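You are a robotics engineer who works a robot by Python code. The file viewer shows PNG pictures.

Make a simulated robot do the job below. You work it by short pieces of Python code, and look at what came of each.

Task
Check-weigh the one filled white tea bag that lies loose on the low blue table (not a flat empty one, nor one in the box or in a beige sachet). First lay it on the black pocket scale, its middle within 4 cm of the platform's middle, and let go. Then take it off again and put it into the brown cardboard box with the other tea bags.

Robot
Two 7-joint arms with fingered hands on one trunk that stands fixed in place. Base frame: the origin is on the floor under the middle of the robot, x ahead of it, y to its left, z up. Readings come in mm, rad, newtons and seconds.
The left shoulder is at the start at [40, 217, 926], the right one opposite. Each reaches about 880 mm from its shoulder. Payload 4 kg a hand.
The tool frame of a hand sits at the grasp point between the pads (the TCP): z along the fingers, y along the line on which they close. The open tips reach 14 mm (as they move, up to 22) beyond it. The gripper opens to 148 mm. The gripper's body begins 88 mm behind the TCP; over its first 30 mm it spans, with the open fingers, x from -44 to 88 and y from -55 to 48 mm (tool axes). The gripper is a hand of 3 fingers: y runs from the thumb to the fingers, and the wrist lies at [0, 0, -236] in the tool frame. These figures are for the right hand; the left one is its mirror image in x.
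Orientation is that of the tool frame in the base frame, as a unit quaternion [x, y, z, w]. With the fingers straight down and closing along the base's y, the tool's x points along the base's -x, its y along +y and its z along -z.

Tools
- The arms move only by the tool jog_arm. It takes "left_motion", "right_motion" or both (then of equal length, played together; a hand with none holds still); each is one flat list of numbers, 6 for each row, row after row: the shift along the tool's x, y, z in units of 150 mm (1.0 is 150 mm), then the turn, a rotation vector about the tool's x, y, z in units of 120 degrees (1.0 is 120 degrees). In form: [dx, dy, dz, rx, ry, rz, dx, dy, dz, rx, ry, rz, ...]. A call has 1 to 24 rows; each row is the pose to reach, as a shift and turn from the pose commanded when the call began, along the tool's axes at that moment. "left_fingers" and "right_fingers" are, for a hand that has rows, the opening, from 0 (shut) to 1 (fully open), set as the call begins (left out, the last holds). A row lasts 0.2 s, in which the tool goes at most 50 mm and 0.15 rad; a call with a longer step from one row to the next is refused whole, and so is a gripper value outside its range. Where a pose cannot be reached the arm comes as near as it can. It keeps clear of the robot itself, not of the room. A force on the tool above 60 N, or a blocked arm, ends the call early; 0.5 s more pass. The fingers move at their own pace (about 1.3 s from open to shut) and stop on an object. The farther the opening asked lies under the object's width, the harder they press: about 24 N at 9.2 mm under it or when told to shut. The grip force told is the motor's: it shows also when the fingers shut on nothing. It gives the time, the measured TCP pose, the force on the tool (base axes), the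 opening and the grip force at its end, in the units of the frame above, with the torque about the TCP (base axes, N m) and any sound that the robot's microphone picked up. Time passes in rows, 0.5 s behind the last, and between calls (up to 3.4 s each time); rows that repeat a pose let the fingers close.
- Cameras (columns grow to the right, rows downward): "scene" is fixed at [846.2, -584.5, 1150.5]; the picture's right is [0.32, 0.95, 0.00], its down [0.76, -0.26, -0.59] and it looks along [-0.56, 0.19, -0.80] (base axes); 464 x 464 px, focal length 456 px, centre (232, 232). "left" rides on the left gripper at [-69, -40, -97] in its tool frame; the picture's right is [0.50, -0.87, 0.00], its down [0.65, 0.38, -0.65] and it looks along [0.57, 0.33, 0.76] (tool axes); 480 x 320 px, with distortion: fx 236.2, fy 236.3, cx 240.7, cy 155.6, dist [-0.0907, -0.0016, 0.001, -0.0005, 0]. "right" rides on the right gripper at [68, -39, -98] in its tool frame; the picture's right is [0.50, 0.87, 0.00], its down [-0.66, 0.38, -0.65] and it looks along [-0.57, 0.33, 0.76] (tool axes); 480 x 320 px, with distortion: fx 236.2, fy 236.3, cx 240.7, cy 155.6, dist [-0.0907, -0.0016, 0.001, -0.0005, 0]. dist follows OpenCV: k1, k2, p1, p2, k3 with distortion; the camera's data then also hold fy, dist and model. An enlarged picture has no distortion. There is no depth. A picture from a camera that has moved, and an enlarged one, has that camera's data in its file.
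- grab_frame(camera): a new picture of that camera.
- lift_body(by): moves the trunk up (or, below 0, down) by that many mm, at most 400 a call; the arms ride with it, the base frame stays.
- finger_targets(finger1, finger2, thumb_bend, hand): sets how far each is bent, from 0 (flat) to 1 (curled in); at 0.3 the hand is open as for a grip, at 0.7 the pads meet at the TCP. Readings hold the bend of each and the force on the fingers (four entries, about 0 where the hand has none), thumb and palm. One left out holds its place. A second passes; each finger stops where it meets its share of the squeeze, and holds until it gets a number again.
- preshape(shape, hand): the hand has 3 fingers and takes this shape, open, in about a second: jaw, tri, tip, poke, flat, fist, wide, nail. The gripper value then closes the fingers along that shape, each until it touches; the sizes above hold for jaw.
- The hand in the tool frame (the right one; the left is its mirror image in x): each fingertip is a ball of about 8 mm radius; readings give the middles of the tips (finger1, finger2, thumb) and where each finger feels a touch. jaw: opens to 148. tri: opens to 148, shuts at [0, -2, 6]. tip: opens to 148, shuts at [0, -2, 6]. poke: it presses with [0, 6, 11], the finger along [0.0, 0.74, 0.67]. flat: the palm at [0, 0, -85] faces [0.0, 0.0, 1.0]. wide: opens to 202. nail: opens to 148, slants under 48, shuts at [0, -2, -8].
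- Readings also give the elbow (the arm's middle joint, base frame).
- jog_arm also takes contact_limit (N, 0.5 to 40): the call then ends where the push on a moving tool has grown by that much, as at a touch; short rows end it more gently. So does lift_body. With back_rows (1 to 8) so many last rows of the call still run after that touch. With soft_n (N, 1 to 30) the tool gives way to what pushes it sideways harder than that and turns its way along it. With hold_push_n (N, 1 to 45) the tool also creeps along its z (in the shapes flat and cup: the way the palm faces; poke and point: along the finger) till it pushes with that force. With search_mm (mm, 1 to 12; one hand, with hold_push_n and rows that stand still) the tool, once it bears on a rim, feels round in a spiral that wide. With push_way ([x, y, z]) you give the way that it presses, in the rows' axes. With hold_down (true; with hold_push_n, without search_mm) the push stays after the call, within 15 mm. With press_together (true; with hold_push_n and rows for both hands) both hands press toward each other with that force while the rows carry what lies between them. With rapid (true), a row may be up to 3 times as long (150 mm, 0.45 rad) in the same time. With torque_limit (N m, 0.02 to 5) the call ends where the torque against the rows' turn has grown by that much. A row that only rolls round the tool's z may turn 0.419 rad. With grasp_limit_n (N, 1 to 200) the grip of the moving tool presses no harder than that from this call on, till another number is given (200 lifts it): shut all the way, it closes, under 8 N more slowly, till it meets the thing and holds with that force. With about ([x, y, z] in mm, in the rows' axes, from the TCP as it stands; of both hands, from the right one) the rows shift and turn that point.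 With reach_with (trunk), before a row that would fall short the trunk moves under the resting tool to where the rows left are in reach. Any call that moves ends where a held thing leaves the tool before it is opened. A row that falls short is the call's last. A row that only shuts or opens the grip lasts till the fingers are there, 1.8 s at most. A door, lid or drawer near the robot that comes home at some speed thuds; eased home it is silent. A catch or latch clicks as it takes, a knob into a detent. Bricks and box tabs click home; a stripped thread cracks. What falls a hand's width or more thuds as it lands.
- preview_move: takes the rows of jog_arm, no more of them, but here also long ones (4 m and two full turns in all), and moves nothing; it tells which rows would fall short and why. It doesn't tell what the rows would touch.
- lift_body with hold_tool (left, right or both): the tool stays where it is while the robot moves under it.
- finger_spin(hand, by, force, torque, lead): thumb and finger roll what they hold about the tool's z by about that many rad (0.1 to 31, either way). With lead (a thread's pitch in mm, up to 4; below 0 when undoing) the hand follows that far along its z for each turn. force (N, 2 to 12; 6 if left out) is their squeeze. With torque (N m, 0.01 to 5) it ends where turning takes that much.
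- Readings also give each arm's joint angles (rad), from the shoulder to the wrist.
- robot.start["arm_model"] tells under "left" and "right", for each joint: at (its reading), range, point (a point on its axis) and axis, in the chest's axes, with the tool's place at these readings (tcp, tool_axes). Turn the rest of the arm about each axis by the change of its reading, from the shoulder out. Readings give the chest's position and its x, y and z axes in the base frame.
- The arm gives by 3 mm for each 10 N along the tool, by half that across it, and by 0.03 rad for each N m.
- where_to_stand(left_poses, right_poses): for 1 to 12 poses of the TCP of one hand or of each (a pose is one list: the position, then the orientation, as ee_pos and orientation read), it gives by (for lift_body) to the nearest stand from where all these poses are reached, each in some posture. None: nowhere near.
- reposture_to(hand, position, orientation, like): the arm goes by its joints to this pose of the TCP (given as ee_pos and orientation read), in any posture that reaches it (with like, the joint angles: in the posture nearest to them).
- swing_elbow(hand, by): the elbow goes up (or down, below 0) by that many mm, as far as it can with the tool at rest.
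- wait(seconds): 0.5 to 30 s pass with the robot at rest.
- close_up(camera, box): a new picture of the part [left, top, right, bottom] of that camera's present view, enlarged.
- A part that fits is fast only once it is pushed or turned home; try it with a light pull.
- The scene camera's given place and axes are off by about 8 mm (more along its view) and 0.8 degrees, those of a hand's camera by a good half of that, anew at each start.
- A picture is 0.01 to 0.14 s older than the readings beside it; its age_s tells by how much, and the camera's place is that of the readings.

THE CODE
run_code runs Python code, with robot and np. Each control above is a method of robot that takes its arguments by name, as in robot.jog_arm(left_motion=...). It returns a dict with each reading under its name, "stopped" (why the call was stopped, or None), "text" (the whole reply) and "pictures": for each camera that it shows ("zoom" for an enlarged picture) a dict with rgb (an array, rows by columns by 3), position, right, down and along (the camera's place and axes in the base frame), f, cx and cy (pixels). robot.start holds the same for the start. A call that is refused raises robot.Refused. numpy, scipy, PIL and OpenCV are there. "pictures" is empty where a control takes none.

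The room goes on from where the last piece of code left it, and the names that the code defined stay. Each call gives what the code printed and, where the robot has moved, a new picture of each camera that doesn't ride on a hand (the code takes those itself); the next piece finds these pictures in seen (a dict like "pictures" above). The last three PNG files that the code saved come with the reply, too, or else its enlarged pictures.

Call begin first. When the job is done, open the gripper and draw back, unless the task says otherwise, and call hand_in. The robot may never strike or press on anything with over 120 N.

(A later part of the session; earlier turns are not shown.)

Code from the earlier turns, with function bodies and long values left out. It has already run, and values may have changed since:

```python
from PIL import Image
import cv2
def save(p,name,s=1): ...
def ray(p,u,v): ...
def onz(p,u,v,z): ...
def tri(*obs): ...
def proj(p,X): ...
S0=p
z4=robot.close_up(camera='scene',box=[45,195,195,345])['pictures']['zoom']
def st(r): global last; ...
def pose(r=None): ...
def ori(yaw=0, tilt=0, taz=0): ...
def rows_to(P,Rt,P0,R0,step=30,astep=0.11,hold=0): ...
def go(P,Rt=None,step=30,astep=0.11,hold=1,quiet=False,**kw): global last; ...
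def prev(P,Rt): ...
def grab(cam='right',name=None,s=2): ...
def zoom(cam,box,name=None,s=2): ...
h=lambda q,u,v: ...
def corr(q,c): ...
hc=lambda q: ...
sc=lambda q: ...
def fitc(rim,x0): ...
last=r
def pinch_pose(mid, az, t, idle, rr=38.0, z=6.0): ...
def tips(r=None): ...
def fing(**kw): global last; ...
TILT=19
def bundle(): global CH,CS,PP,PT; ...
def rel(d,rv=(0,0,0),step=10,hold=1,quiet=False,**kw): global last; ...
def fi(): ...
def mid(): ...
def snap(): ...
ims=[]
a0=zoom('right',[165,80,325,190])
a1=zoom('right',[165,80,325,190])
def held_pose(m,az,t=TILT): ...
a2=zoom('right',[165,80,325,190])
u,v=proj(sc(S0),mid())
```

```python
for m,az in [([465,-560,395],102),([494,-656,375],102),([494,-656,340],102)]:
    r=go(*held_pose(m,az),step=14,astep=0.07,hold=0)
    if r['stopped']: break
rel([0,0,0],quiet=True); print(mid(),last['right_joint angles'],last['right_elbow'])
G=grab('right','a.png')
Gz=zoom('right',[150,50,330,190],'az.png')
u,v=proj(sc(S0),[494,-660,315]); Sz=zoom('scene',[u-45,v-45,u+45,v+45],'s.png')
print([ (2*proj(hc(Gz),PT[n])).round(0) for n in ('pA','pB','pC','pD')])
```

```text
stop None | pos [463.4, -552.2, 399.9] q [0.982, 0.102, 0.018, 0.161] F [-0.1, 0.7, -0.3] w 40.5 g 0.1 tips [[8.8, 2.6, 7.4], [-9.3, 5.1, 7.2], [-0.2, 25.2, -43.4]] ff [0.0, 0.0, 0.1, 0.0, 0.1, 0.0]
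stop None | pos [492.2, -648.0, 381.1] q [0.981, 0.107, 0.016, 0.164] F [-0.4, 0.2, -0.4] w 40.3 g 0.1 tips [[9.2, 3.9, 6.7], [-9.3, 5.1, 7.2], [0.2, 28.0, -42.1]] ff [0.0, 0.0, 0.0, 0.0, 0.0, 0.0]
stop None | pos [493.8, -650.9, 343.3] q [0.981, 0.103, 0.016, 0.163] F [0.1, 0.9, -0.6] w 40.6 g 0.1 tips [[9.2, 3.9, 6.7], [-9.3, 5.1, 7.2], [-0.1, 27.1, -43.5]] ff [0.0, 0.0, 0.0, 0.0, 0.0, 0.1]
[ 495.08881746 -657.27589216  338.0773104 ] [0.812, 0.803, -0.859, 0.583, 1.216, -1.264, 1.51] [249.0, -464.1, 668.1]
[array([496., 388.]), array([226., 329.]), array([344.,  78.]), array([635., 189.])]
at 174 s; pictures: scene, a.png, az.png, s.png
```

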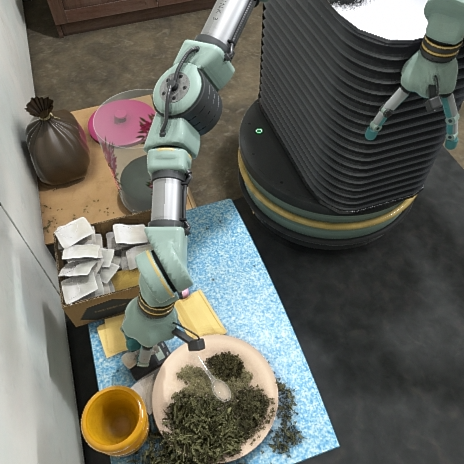

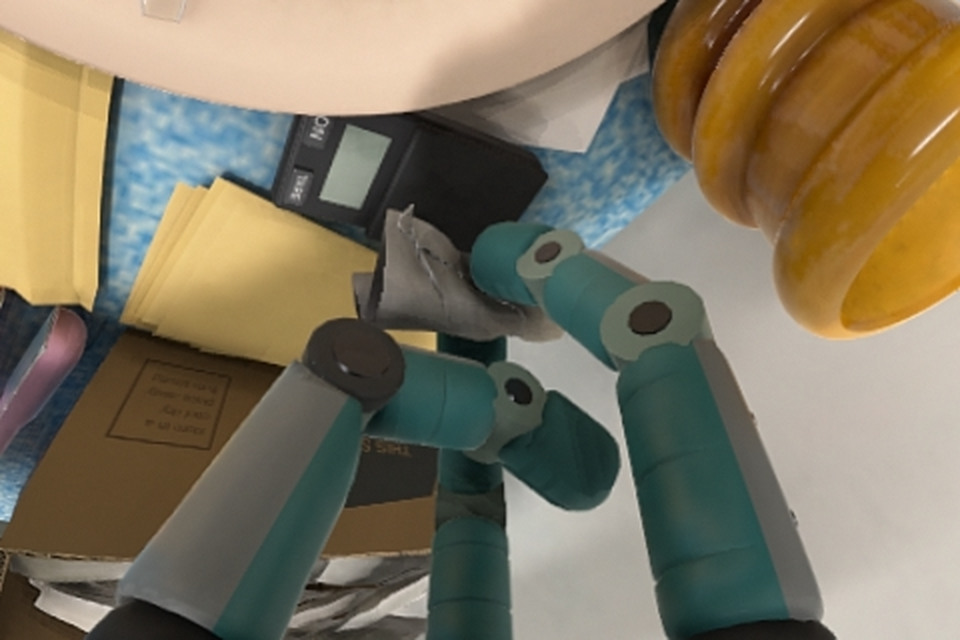

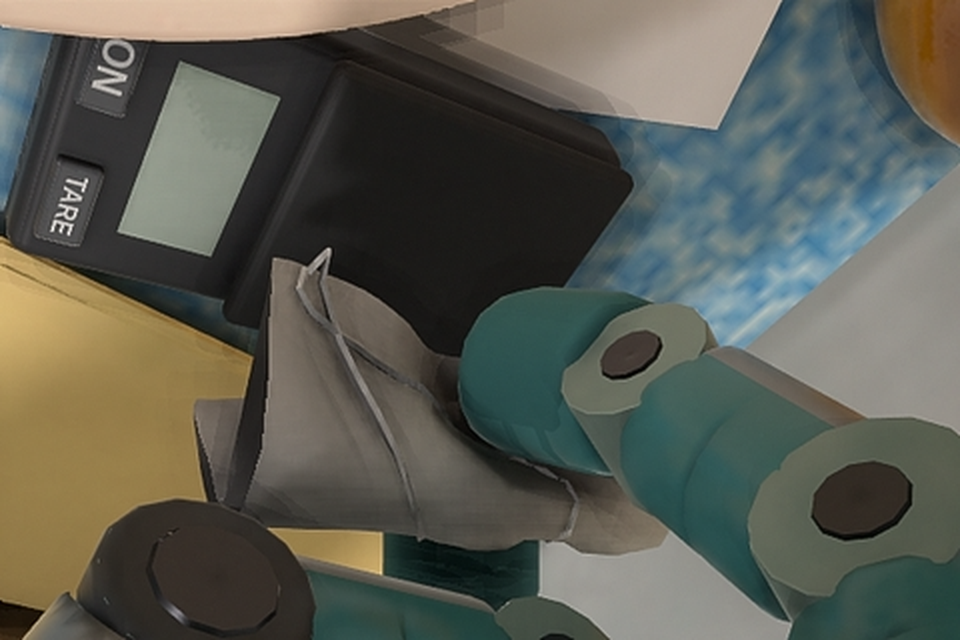

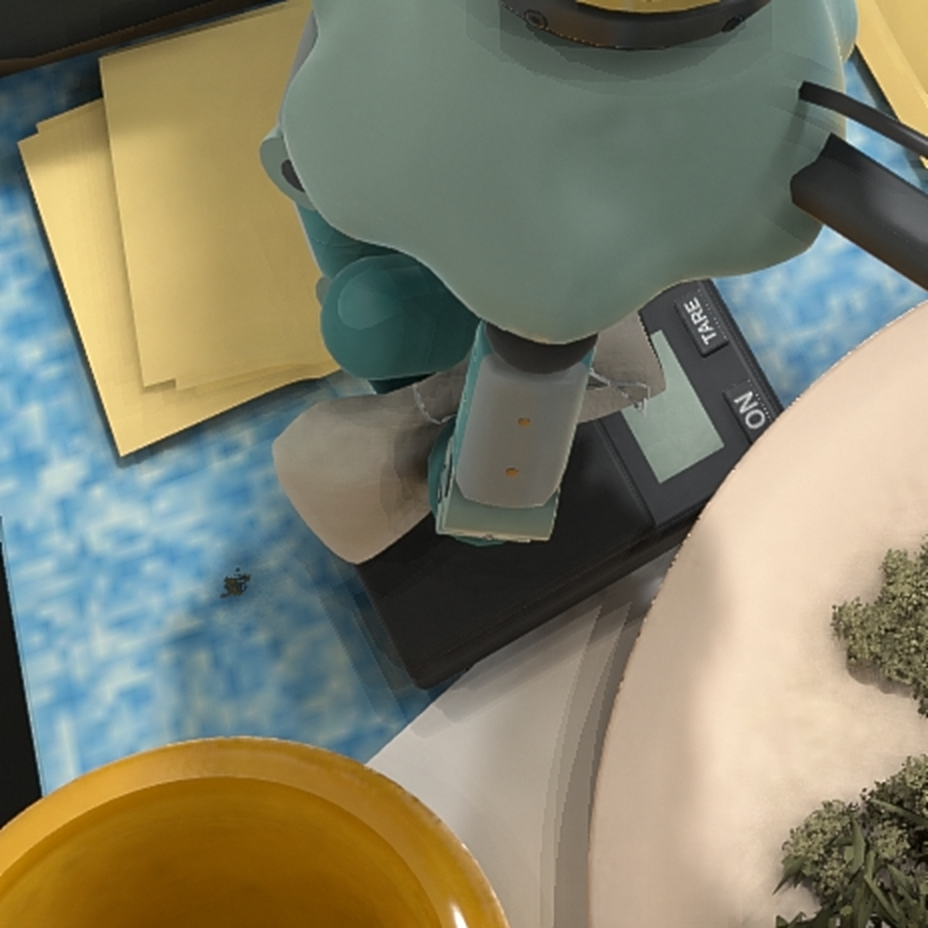

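```python
d=np.array([493,-654.5,320])-mid(); rel(d,step=6,hold=1,quiet=True); print(mid())
d=np.array([493,-654.5,308.5])-mid(); rel(d,step=1.5,hold=1,quiet=True,contact_limit=1.5); print(mid()); fi()
SB=[int(x) for x in (u-42,v-42,u+42,v+42)]
ims=[]
def snap():
    a=zoom('right',[155,70,335,190]); b=zoom('scene',SB)
    ims.append(np.hstack([cv2.resize(a['rgb'],(600,400)),cv2.resize(b['rgb'],(400,400))]))
snap()
for b in (0.65,0.61):
    fing(finger1=b,finger2=b); fi(); snap()
Image.fromarray(np.vstack(ims).astype(np.uint8)).save('m.png')
```

```text
[ 492.38881746 -654.97589216  320.2773104 ]
[ 494.08881746 -653.67589216  311.4773104 ]
[0.69, 0.68, 1.0] [[9.2, 3.9, 6.7], [-9.3, 5.1, 7.2]] ff [0.0, 0.0] touch None F [0.4, 0.9, -0.1] z [311.5 311.5] None
[0.65, 0.65, 0.99] [[14.7, 9.3, 6.5], [-13.8, 9.2, 5.5]] ff [0.1, 0.0] touch None F [-0.04, 0.21, -0.04] z [313.3 314.3] None
[0.61, 0.61, 1.0] [[22.0, 11.7, 5.6], [-21.3, 11.8, 6.0]] ff [0.0, 0.1] touch None F [-0.14, -0.27, -0.16] z [314.9 314.7] None
at 182 s; pictures: scene, m.png
```

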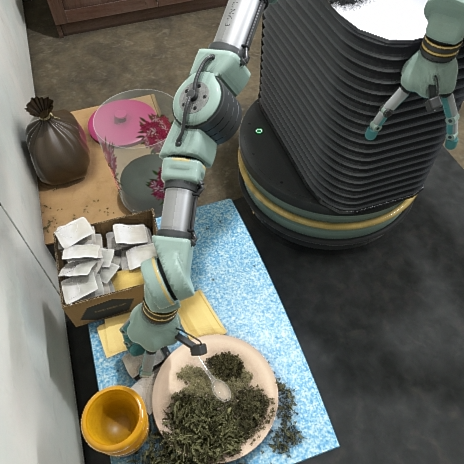

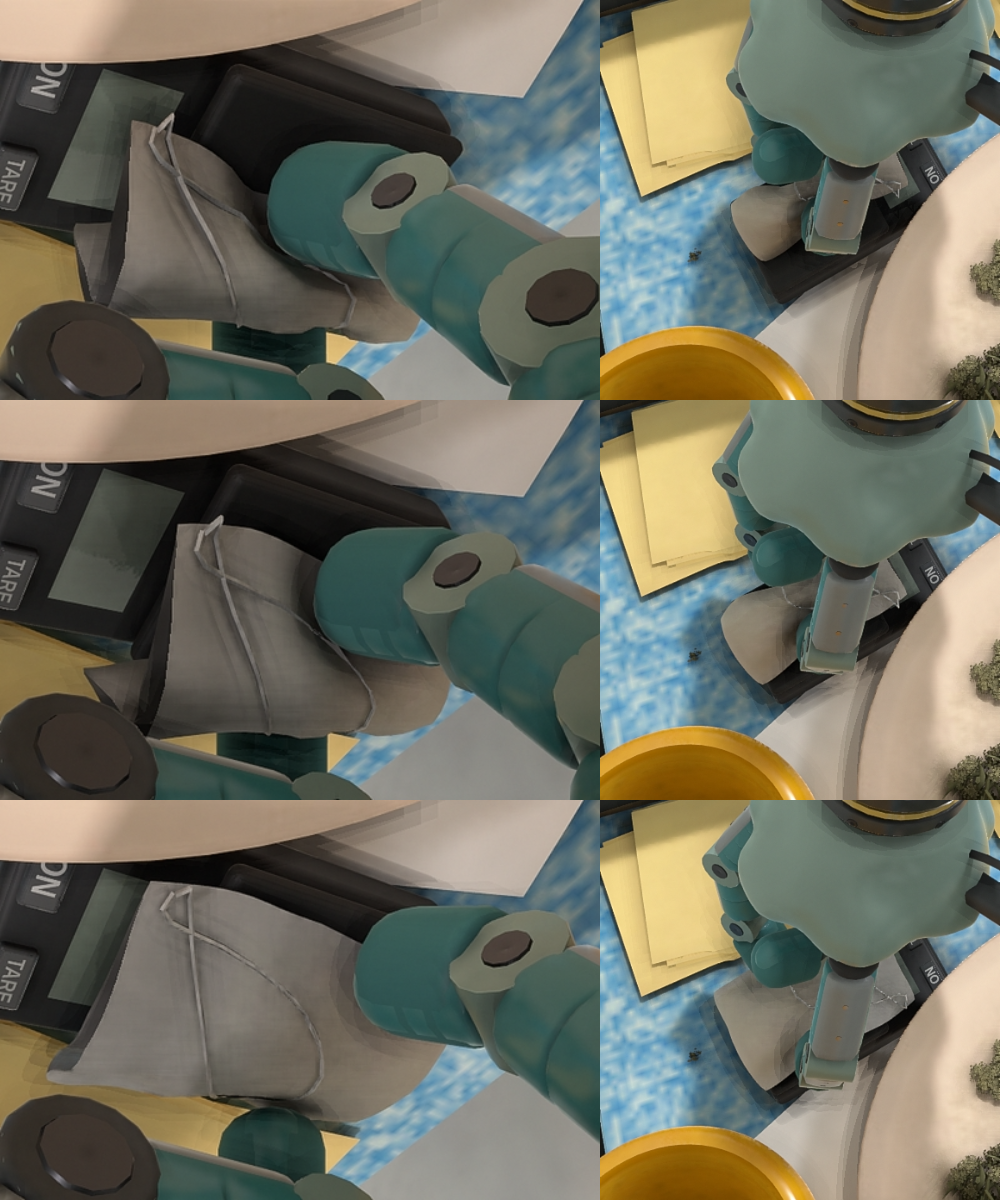

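```python
rel([0,0,5],step=3,quiet=True)
fing(finger1=0.5,finger2=0.5); fi()
rel([0,0,30],step=8,quiet=True); fi()
H1=zoom('right',[150,10,330,150],'az.png')
rel([-15,45,70],step=15,quiet=True); fi()
st(robot.wait(seconds=4))
Sz=zoom('scene',SB,'s.png')
G=grab('right'); u2,v2=proj(hc(G),[494,-660,303])
H2=zoom('right',[u2-60,max(0,v2-45),u2+60,max(0,v2-45)+90],'bz.png')
print(mid())
```

```text
[0.51, 0.52, 1.0] [[37.0, 21.8, 6.1], [-35.7, 20.2, 6.4]] ff [0.0, 0.1] touch None F [0.14, 0.33, -0.03] z [320.9 320.2] None
[0.5, 0.5, 1.0] [[38.2, 21.9, 5.8], [-39.2, 21.9, 5.9]] ff [0.0, 0.0] touch None F [-0.1, -0.6, 0.0] z [351.1 351.1] None
[0.5, 0.5, 1.0] [[38.2, 21.9, 5.8], [-39.2, 21.9, 5.9]] ff [0.0, 0.0] touch None F [0.7, -0.1, -0.1] z [419.3 419.3] None
stop None | pos [479.1, -604.3, 417.7] q [0.981, 0.103, 0.017, 0.164] F [0.1, -0.3, 0.4] w 43.7 g 0.0 tips [[38.2, 21.9, 5.8], [-39.2, 21.9, 5.9], [-0.1, 28.8, -38.2]] ff [0.1, 0.0, 0.0, 0.0, 0.0, 0.0]
[ 483.30649479 -626.52291805  419.29053922]
at 191 s; pictures: scene, az.png, s.png, bz.png
```

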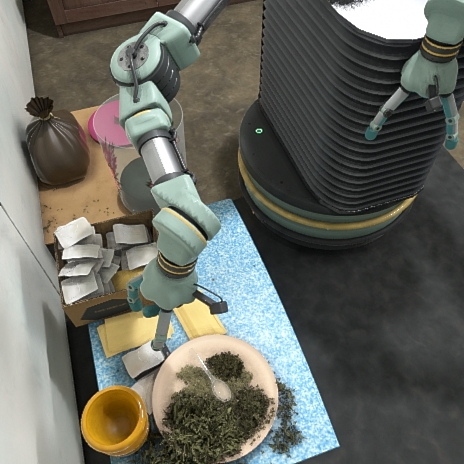

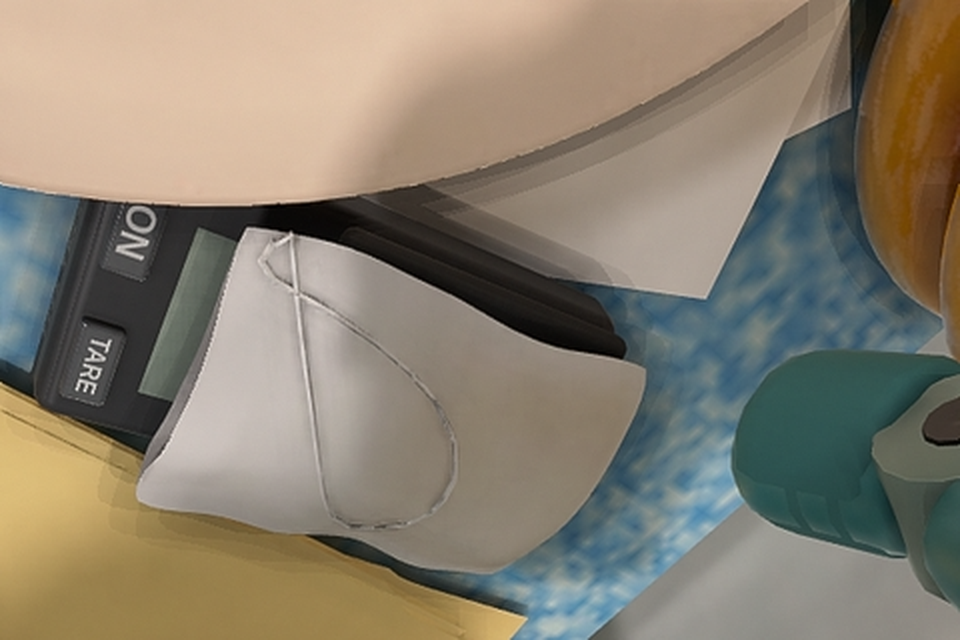

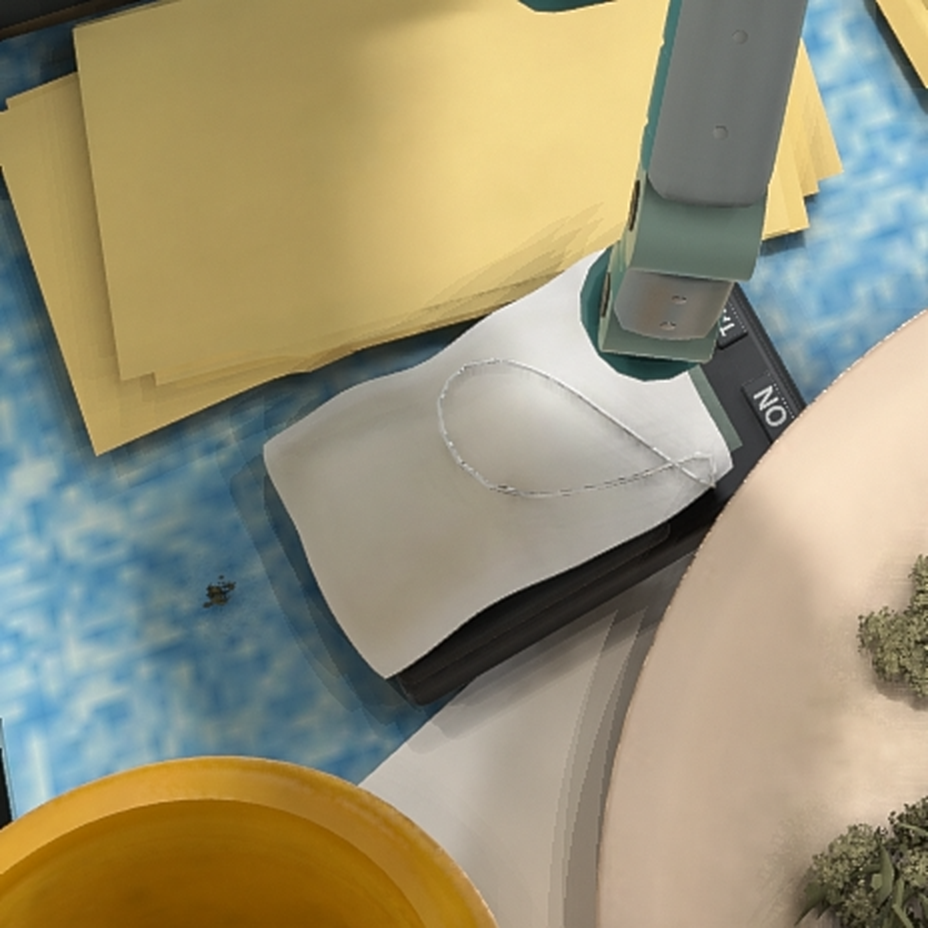

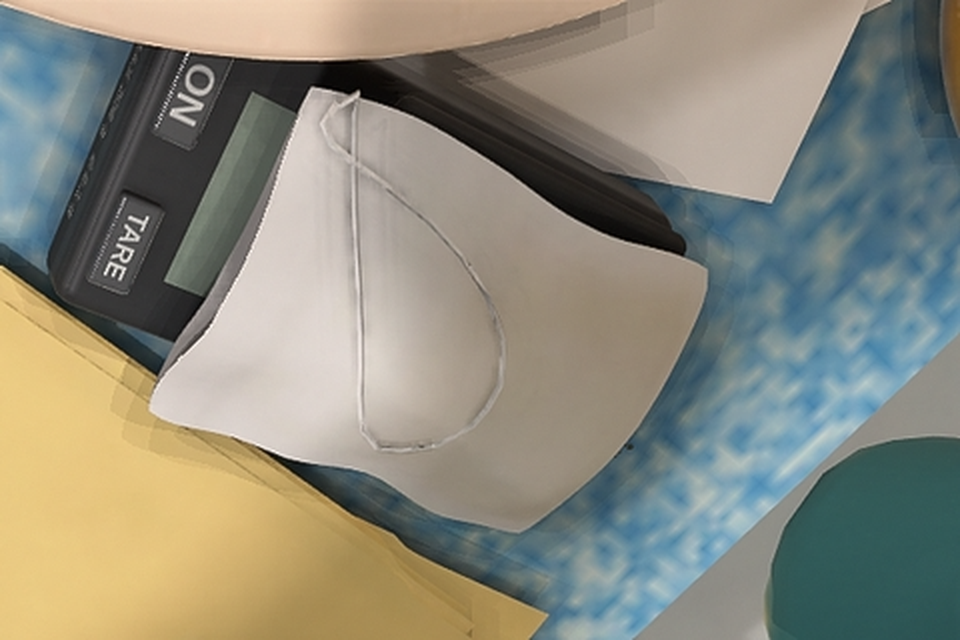

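```python
h1,h2,s1=hc(H1),hc(H2),sc(Sz)
K=[tri(h(h1,245,228),h(h2,311,87),h(s1,733,465)),tri(h(h1,646,369),h(h2,708,269),h(s1,388,679)),tri(h(h1,492,572),h(h2,520,532),h(s1,264,450)),tri(h(h1,137,495),h(h2,149,408))]
for k in K: print(k)
PL=np.mean([PT[n] for n in ('pA','pB','pC','pD')],0)
BC=np.mean([k[0] for k in K],0); print('bag',BC,'platform',PL,'off',np.linalg.norm((BC-PL)[:2]))
print('loop',tri(h(h1,380,530),h(h2,400,451),h(s1,470,363)))
axl=np.array([np.cos(np.radians(102)),np.sin(np.radians(102)),0]); lat=np.array([np.cos(np.radians(12)),np.sin(np.radians(12)),0])
for k in K: print(((k[0]-PL)@lat).round(1),((k[0]-PL)@axl).round(1))
print('sachet',[(((PT[n]-PL)@lat).round(1),((PT[n]-PL)@axl).round(1)) for n in ('sach','sach2')])
```

```text
(array([ 504.8, -617.5,  305.6]), [0.6, 0.6, 0.2])
(array([ 521.2, -681.2,  304.5]), [0.4, 0.4, 0.1])
(array([ 473.3, -693.9,  299.8]), [0.1, 0.1, 0.1])
(array([ 456.9, -630.6,  297.6]), [0.3, 0.3])
bag [ 489.05  -655.8    301.875] platform [ 494.41135344 -659.66926653  299.52916699] off 6.611757269455294
loop (array([ 477.8, -656. ,  314.8]), [2.2, 0.9, 1.7])
18.9 39.1
21.7 -26.6
-27.8 -29.1
-30.6 36.2
sachet [(np.float64(-47.9), np.float64(-54.9)), (np.float64(-21.0), np.float64(70.8))]
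at 191 s; pictures: none, as the robot has not moved
```

```python
def sc_(X): d=np.array(X)-PL; return np.array([d@lat,d@axl,X[2]]).round(1)
def to_mid(T,step=6,n=2,**kw):
    for i in range(n):
        d=np.array(T)-mid()
        if np.linalg.norm(d)<0.9: break
        r=rel(d,step=step,hold=1,quiet=True,**kw)
        if r['stopped']: print(r['stopped']); break
fing(finger1=0.49,finger2=0.49); fi()
T=PL-3*lat-5*axl
to_mid([T[0],T[1],375],step=15,n=1)
to_mid([T[0],T[1],328],step=10)
print([sc_(t) for t in tips()])
to_mid([T[0],T[1],303.5],step=2,n=3,contact_limit=1.2)
print([sc_(t) for t in tips()]); fi()
ims=[]; snap()
Image.fromarray(np.vstack(ims).astype(np.uint8)).save('m.png')
G=grab('right','a.png')
```

```text
[0.49, 0.49, 1.0] [[39.8, 23.3, 6.6], [-40.8, 23.5, 6.0]] ff [0.0, 0.0] touch None F [-0.1, -0.03, 0.06] z [419.  419.7] None
[array([ 39.1,  -6.2, 326.5]), array([-41.5,  -6.2, 327.2]), array([ -0.7,   3.2, 371.9])]
[array([ 36.4,  -5. , 301.2]), array([-44.2,  -5. , 301.9]), array([ -3.2,   5. , 345.9])]
[0.49, 0.49, 1.0] [[39.8, 23.3, 6.6], [-40.8, 23.5, 6.0]] ff [0.0, 0.1] touch None F [0.0, 0.1, 0.2] z [301.2 301.9] None
at 203 s; pictures: scene, m.png, a.png
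```

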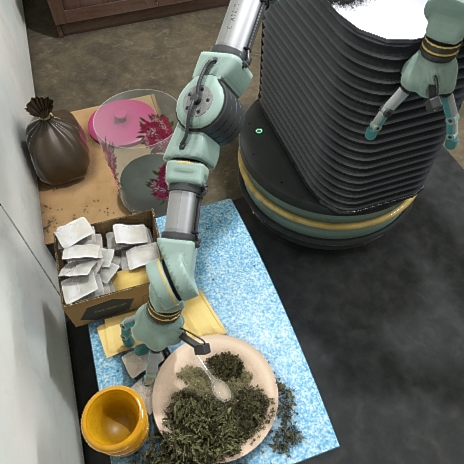

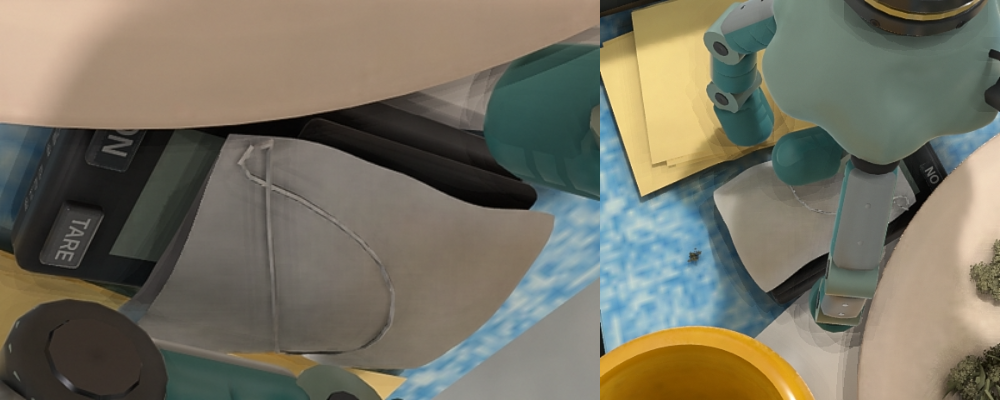

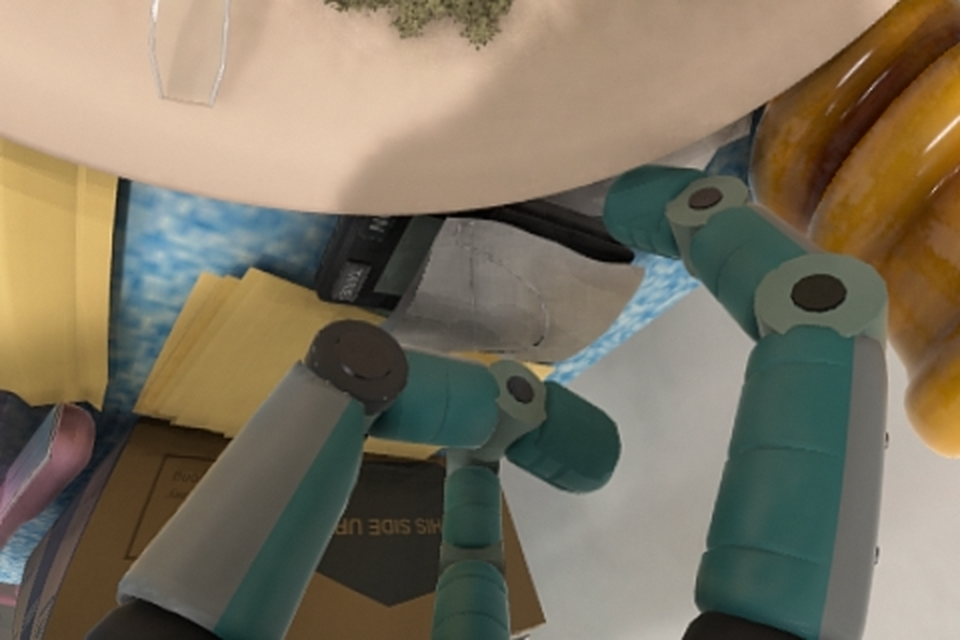

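```python
ims=[]
def show(): print([sc_(t) for t in tips()[:2]],last['right_bend'],'ff',last['right_finger forces'][:2],'F',last.get('right_mean force',last['right_ft_force']),last['stopped'])
rel(1.5*lat+[0,0,1.5],quiet=True); show()
fing(finger1=0.535,finger2=0.535); show()
rel(np.array([0,0,306.3-mid()[2]])-2*axl,step=2,quiet=True); show()
fing(finger1=0.56,finger2=0.56); show(); snap()
rel(np.array([0,0,max(0,306.8-mid()[2])])-1*axl,step=2,quiet=True); show()
fing(finger1=0.585,finger2=0.585); show(); snap()
Image.fromarray(np.vstack(ims).astype(np.uint8)).save('m.png')
```

```text
[array([ 38.8,  -4.1, 304.8]), array([-41.8,  -4.1, 305.5])] [0.49, 0.49, 1.0] ff [0.0, 0.0] F [0.6, -0.5, 0.5] None
[array([ 33.1,  -0.6, 303.5]), array([-35.4,  -1. , 304.2])] [0.53, 0.53, 0.99] ff [0.0, 0.0] F [0.35, 0.08, -0.08] None
[array([ 32.8,  -2.6, 306.4]), array([-35.7,  -3. , 307.1])] [0.53, 0.53, 1.0] ff [0.1, 0.0] F [0.5, 0.3, -0.2] None
[array([ 28.6,   0.7, 306. ]), array([-31.6,   1. , 306.6])] [0.56, 0.56, 1.0] ff [0.0, 0.0] F [0.27, 0.02, 0.28] None
[array([ 28.7,  -1.6, 306.4]), array([-31.5,  -1.4, 307. ])] [0.56, 0.56, 1.0] ff [0.1, 0.0] F [-0.3, 1.0, 0.6] None
[array([ 25. ,   0. , 306.2]), array([-28.3,  -0.2, 305.7])] [0.58, 0.58, 1.0] ff [0.0, 0.1] F [-0.05, -0.03, -0.06] None
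at 210 s; pictures: scene, m.png
```

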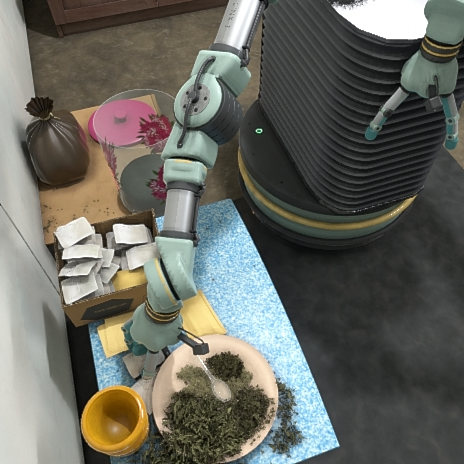

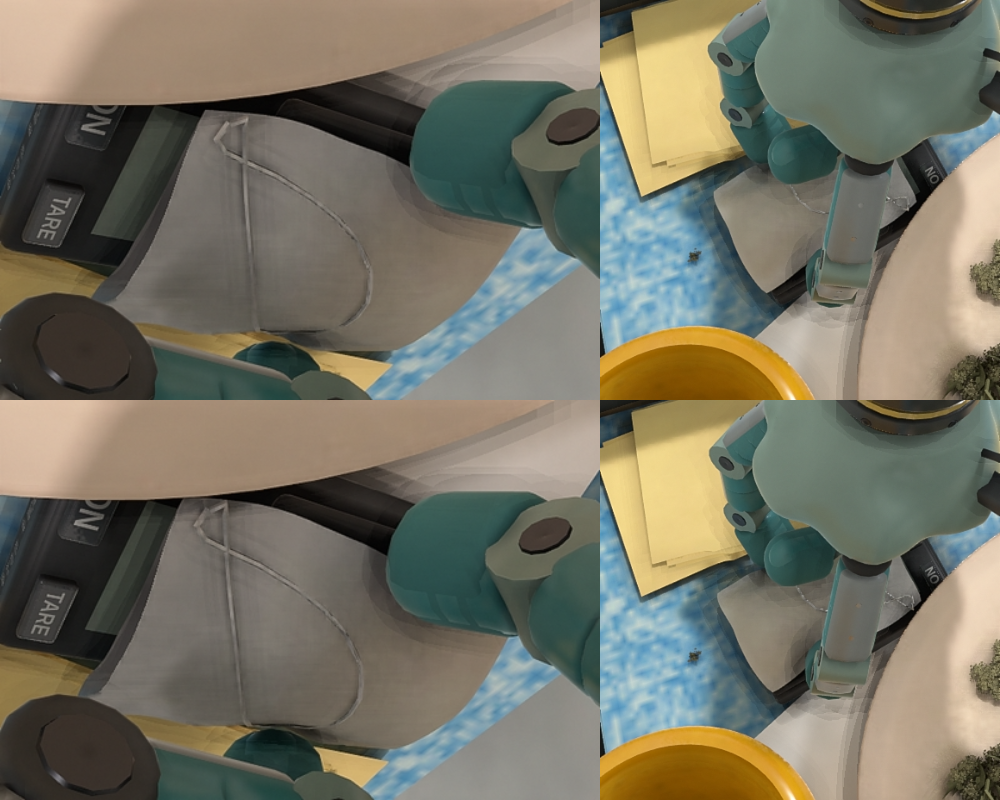

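```python
ims=[]
for b in (0.61,0.635,0.66):
    fz=last.get('right_mean force',[0,0,0])[2]
    up=max(0,306.6-mid()[2]) if fz<0.7 else 1.5
    if up>0.2: rel([0,0,min(up,2.0)],step=2,quiet=True); show()
    fing(finger1=b,finger2=b); show(); snap()
Image.fromarray(np.vstack(ims).astype(np.uint8)).save('m.png')
```

```text
[array([ 25. ,   0. , 306.2]), array([-28.3,  -0.2, 305.7])] [0.58, 0.58, 1.0] ff [0.1, 0.1] F [0.2, -0.1, -0.5] None
[array([ 18.8,   1.6, 307.2]), array([-25.6,   0.6, 307.4])] [0.61, 0.59, 1.0] ff [3.1, 0.0] F [0.35, -0.2, 2.14] None
[array([ 15.8,   5.2, 307.7]), array([-25.4,   3.4, 307.7])] [0.63, 0.6, 1.0] ff [1.0, 0.1] F [-0.2, -0.2, 1.1] None
[array([ 19.3,   3.3, 307.9]), array([-18.3,   4.2, 307. ])] [0.62, 0.63, 1.0] ff [3.4, 0.0] F [-0.55, -0.01, 2.72] None
[array([ 15.4,   7. , 307.7]), array([-19.3,   4.3, 309. ])] [0.64, 0.63, 1.0] ff [2.4, 0.1] F [1.0, -0.9, 1.9] None
[array([  7.7,   4.3, 306.2]), array([-18.3,   7.1, 307. ])] [0.66, 0.65, 1.0] ff [0.5, 0.1] F [-0.54, -0.07, 3.38] None
at 217 s; pictures: scene, m.png
```

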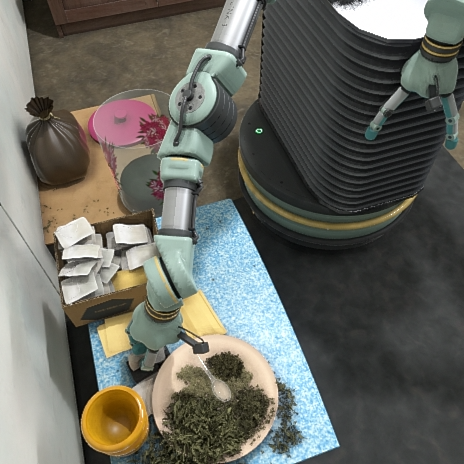

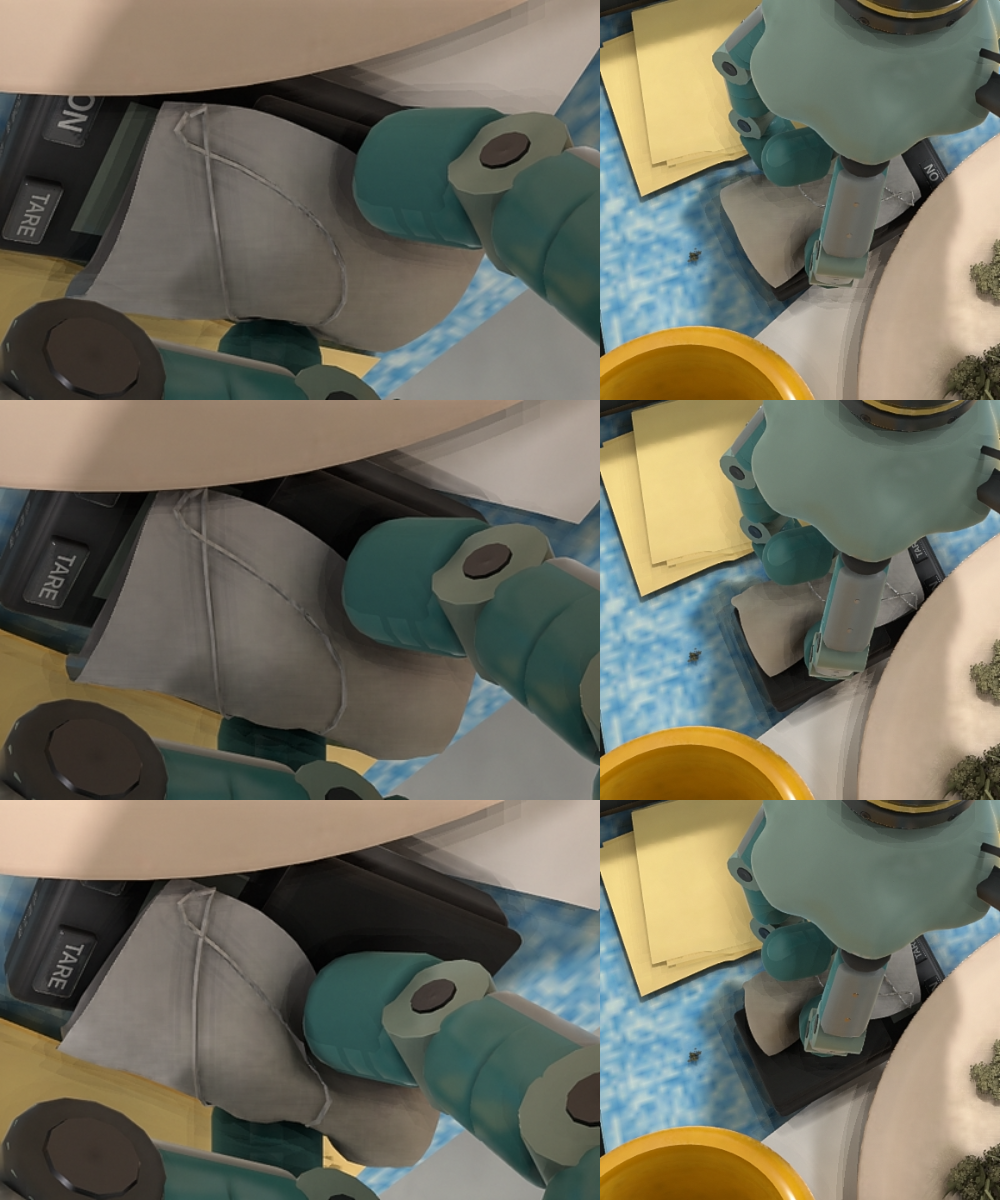

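```python
ims=[]
def unload(maxn=4):
    for i in range(maxn):
        r=rel([0,0,1.0],hold=3,quiet=True); show()
        if r['stopped'] is None and r['right_mean force'][2]<0.5 and max(r['right_finger forces'][:2])<0.4: break
unload()
rel([0,0,1.0],hold=3,quiet=True); show()
fing(finger1=0.68,finger2=0.68); show(); snap()
if last['right_mean force'][2]>0.5: unload()
fing(finger1=0.70,finger2=0.70); show(); snap()
Image.fromarray(np.vstack(ims).astype(np.uint8)).save('m.png')
```

```text
[array([  7.3,   4.8, 306.4]), array([-16.2,   8.6, 306.4])] [0.66, 0.66, 1.0] ff [1.2, 0.0] F [-0.6, 0.7, 3.94] None
[array([  9.1,   6.1, 306.3]), array([-13.9,   8.2, 306.7])] [0.67, 0.66, 1.0] ff [0.3, 0.0] F [-0.45, 0.11, 1.49] None
[array([  9.3,   6.7, 308.6]), array([-14.4,  10. , 309. ])] [0.67, 0.66, 1.0] ff [0.0, 0.0] F [-0.08, 0.0, 0.1] None
[array([  8.6,   5.8, 309.9]), array([-15.1,   9.1, 310.3])] [0.67, 0.66, 1.0] ff [0.0, 0.0] F [-0.09, -0.05, 0.2] None
[array([  9.4,  10.3, 309.9]), array([-10.9,  10. , 309.5])] [0.68, 0.68, 1.0] ff [0.0, 0.1] F [-0.09, -0.08, 0.26] None
[array([  8.2,   9.8, 308.9]), array([ -9.5,  11.4, 308.2])] [0.68, 0.68, 1.0] ff [0.1, 0.0] F [-0.08, -0.02, 0.12] None
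at 226 s; pictures: scene, m.png
```

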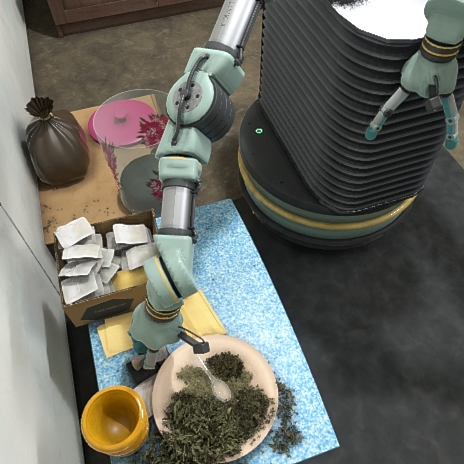

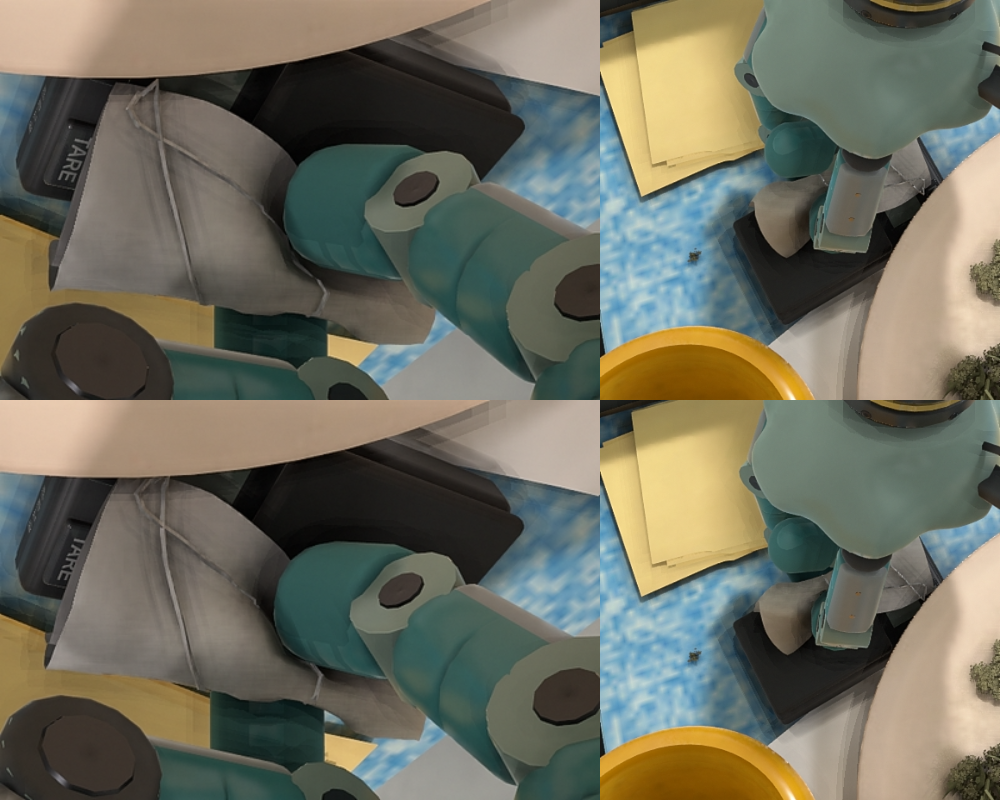

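```python
ims=[]
rel(np.array([0,0,10])-2*axl-1*lat,step=2,quiet=True); show(); snap()
rel(np.array([0,0,30])-4*axl-3*lat,step=4,hold=3,quiet=True); show(); snap()
robot.wait(seconds=1.5); snap()
Image.fromarray(np.vstack(ims).astype(np.uint8)).save('m.png')
```

```text
[array([  7.8,   9.4, 317. ]), array([ -9.6,   9.1, 317.4])] [0.68, 0.69, 1.0] ff [0.0, 0.0] F [-0.6, 0.4, 0.3] None
[array([  4.6,   4.7, 346.5]), array([-12.8,   4.4, 346.9])] [0.68, 0.69, 1.0] ff [0.0, 0.0] F [-0.35, 0.09, 0.0] None
at 234 s; pictures: scene, m.png
```

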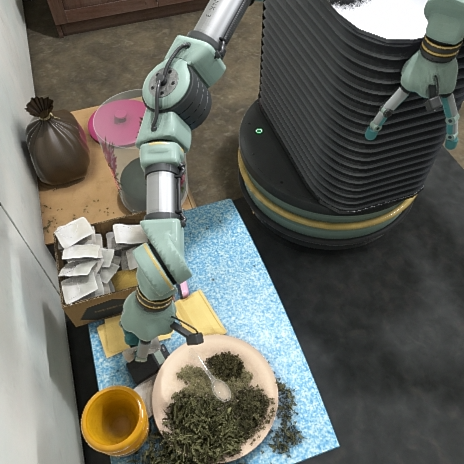

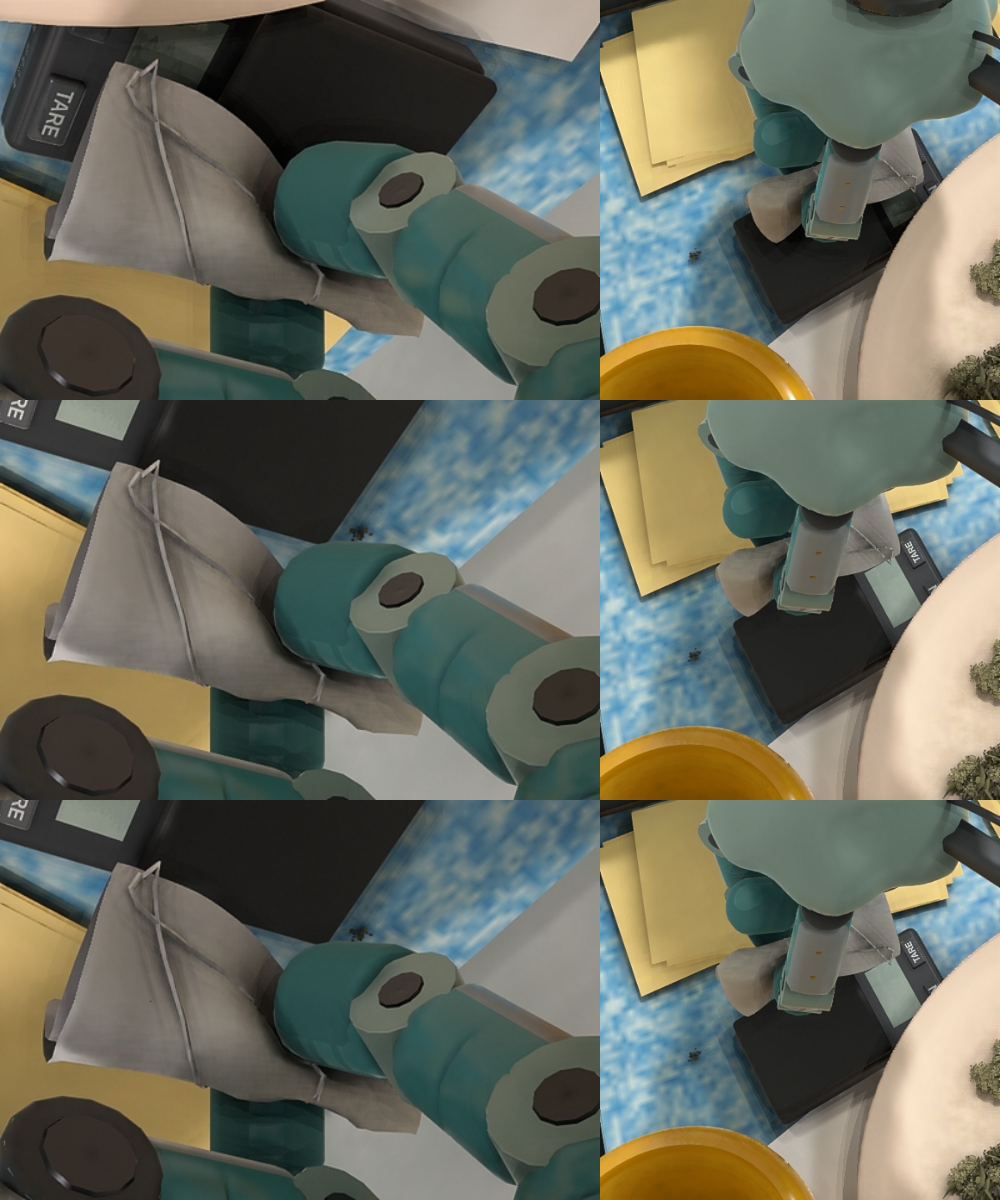

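```python
def carry(m,az,t,**kw):
    return go(*held_pose(m,az,t),step=kw.pop('step',14),astep=0.06,hold=kw.pop('hold',0),quiet=True,**kw)
for m,az,t in [([470,-640,400],102,19),([440,-625,450],102,15),([330,-615,455],102,8)]:
    r=carry(m,az,t); print(mid().round(0),r['stopped'],last['right_elbow'])
    if r['stopped']: break
rel([0,0,0],quiet=True)
J=grab('right','a.png')
Jz=zoom('right',[100,0,400,200],'az.png')
Sz=zoom('scene',[45,170,215,340],'s.png')
print(last['right_joint angles'])
```

```text
[ 468. -639.  402.] None [189.3, -519.1, 699.3]
[ 441. -625.  450.] None [156.5, -543.6, 731.7]
[ 331. -614.  456.] None [75.0, -579.2, 807.3]
[0.426, 1.513, -0.853, 1.648, 1.709, -1.363, 1.944]
at 242 s; pictures: scene, a.png, az.png, s.png
```

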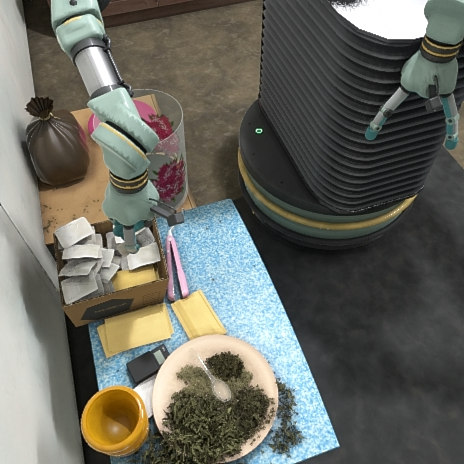

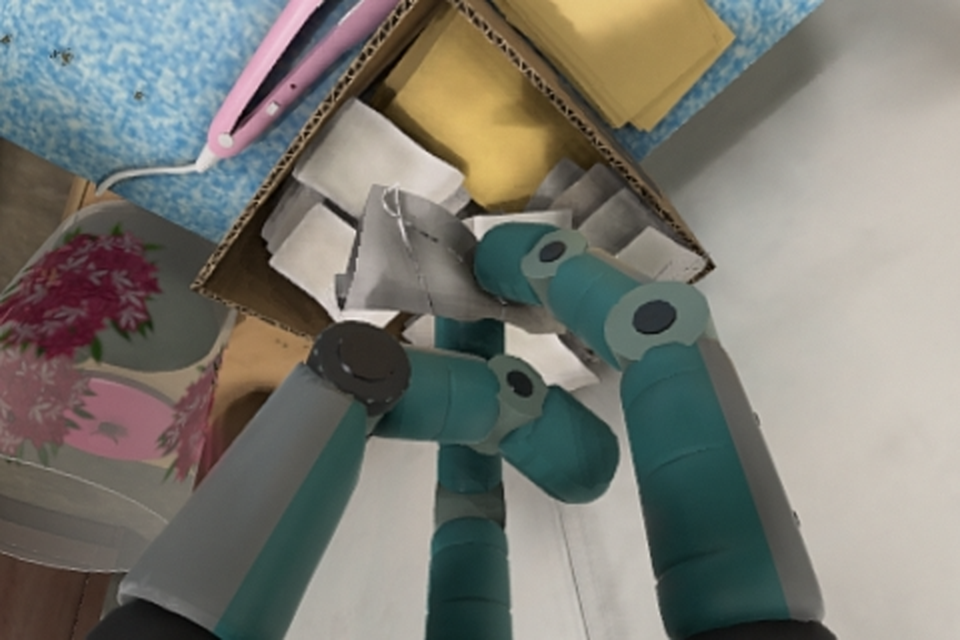

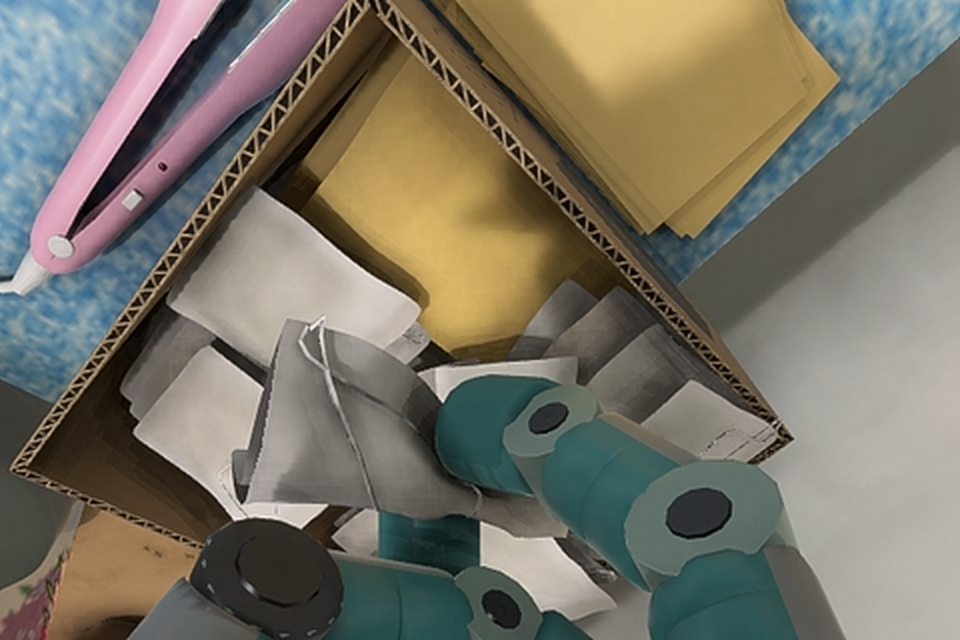

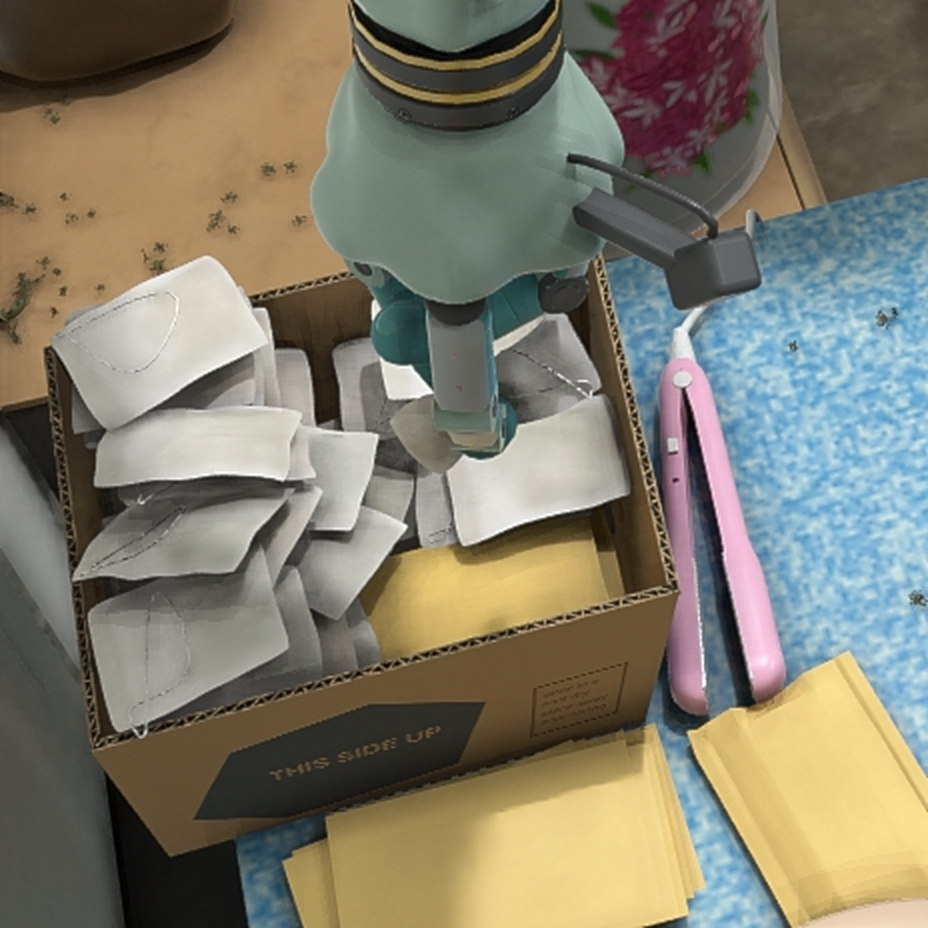

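```python
j,s4=hc(Jz),sc(z4)
for n,a,b in [('rim1',(10,470),(668,87)),('rim3',(793,438),(106,692)),('st1a',(257,187),(712,405)),('st1b',(167,303),(688,293)),('st1c',(421,310),(527,463)),('st2a',(209,345),(635,291)),('st2b',(133,433),(615,182)),('mid',(577,357),(374,546)),('pile',(689,380),(327,579))]:
    print(n,tri(h(j,*a),h(s4,*b)))
for z in (290,300,310): print('sachet',z,[onz(j,u/2,v/2,z).round(0) for u,v in [(316,195),(410,57),(520,335),(570,280)]],onz(s4,668/2,432/2,z).round(0))
```

```text
rim1 (array([ 202.8, -557.8,  380.4]), [0.3, 0.3])
rim3 (array([ 368.5, -773.6,  370. ]), [0.5, 0.5])
st1a (array([ 313.4, -574.6,  347.5]), [1.0, 1.0])
st1b (array([ 266.8, -571.6,  349.3]), [1.3, 1.3])
st1c (array([ 312.7, -637.9,  344.4]), [1.3, 1.3])
st2a (array([ 264.1, -588.2,  354.4]), [0.8, 0.8])
st2b (array([ 222. , -584.2,  361.2]), [0.4, 0.4])
mid (array([ 335.7, -689.2,  355.2]), [0.0, 0.0])
pile (array([ 361.2, -701.5,  386.2]), [1.0, 1.0])
sachet 290 [array([ 303., -601.,  290.]), array([ 360., -600.,  290.]), array([ 310., -705.,  290.]), array([ 342., -703.,  290.])] [ 282. -590.  290.]
sachet 300 [array([ 306., -599.,  300.]), array([ 361., -598.,  300.]), array([ 313., -700.,  300.]), array([ 344., -697.,  300.])] [ 289. -590.  300.]
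sachet 310 [array([ 310., -597.,  310.]), array([ 362., -596.,  310.]), array([ 316., -694.,  310.]), array([ 345., -691.,  310.])] [ 295. -590.  310.]
at 242 s; pictures: none, as the robot has not moved
```

```python
r=carry([292,-618,420],90,15); print(mid().round(0),r['stopped'],last['right_elbow'])
to_mid([292,-618,385],step=8,contact_limit=2); print(mid().round(1)); fi()
SB=[85,195,185,295]
ims=[]
def snap():
    a=zoom('right',[130,40,370,200]); b=zoom('scene',SB)
    ims.append(np.hstack([cv2.resize(a['rgb'],(690,460)),cv2.resize(b['rgb'],(460,460))]))
snap()
to_mid([292,-618,366],step=2,contact_limit=1.2); print(mid().round(1)); fi()
snap()
Image.fromarray(np.vstack(ims).astype(np.uint8)).save('m.png')
```

```text
[ 292. -618.  418.] None [73.2, -581.1, 807.1]
[ 292.5 -617.1  383.7]
[0.68, 0.69, 1.0] [[8.6, 3.5, 7.3], [-8.8, 3.9, 7.0]] ff [0.1, 0.0] touch None F [-0.3, 0.3, 0.2] z [383.5 383.9] None
[ 293.6 -617.2  365.3]
[0.68, 0.69, 1.0] [[8.6, 3.5, 7.3], [-8.8, 3.9, 7.0]] ff [0.0, 0.1] touch None F [0.0, 0.1, -0.3] z [365.1 365.5] None
at 251 s; pictures: scene, m.png
```

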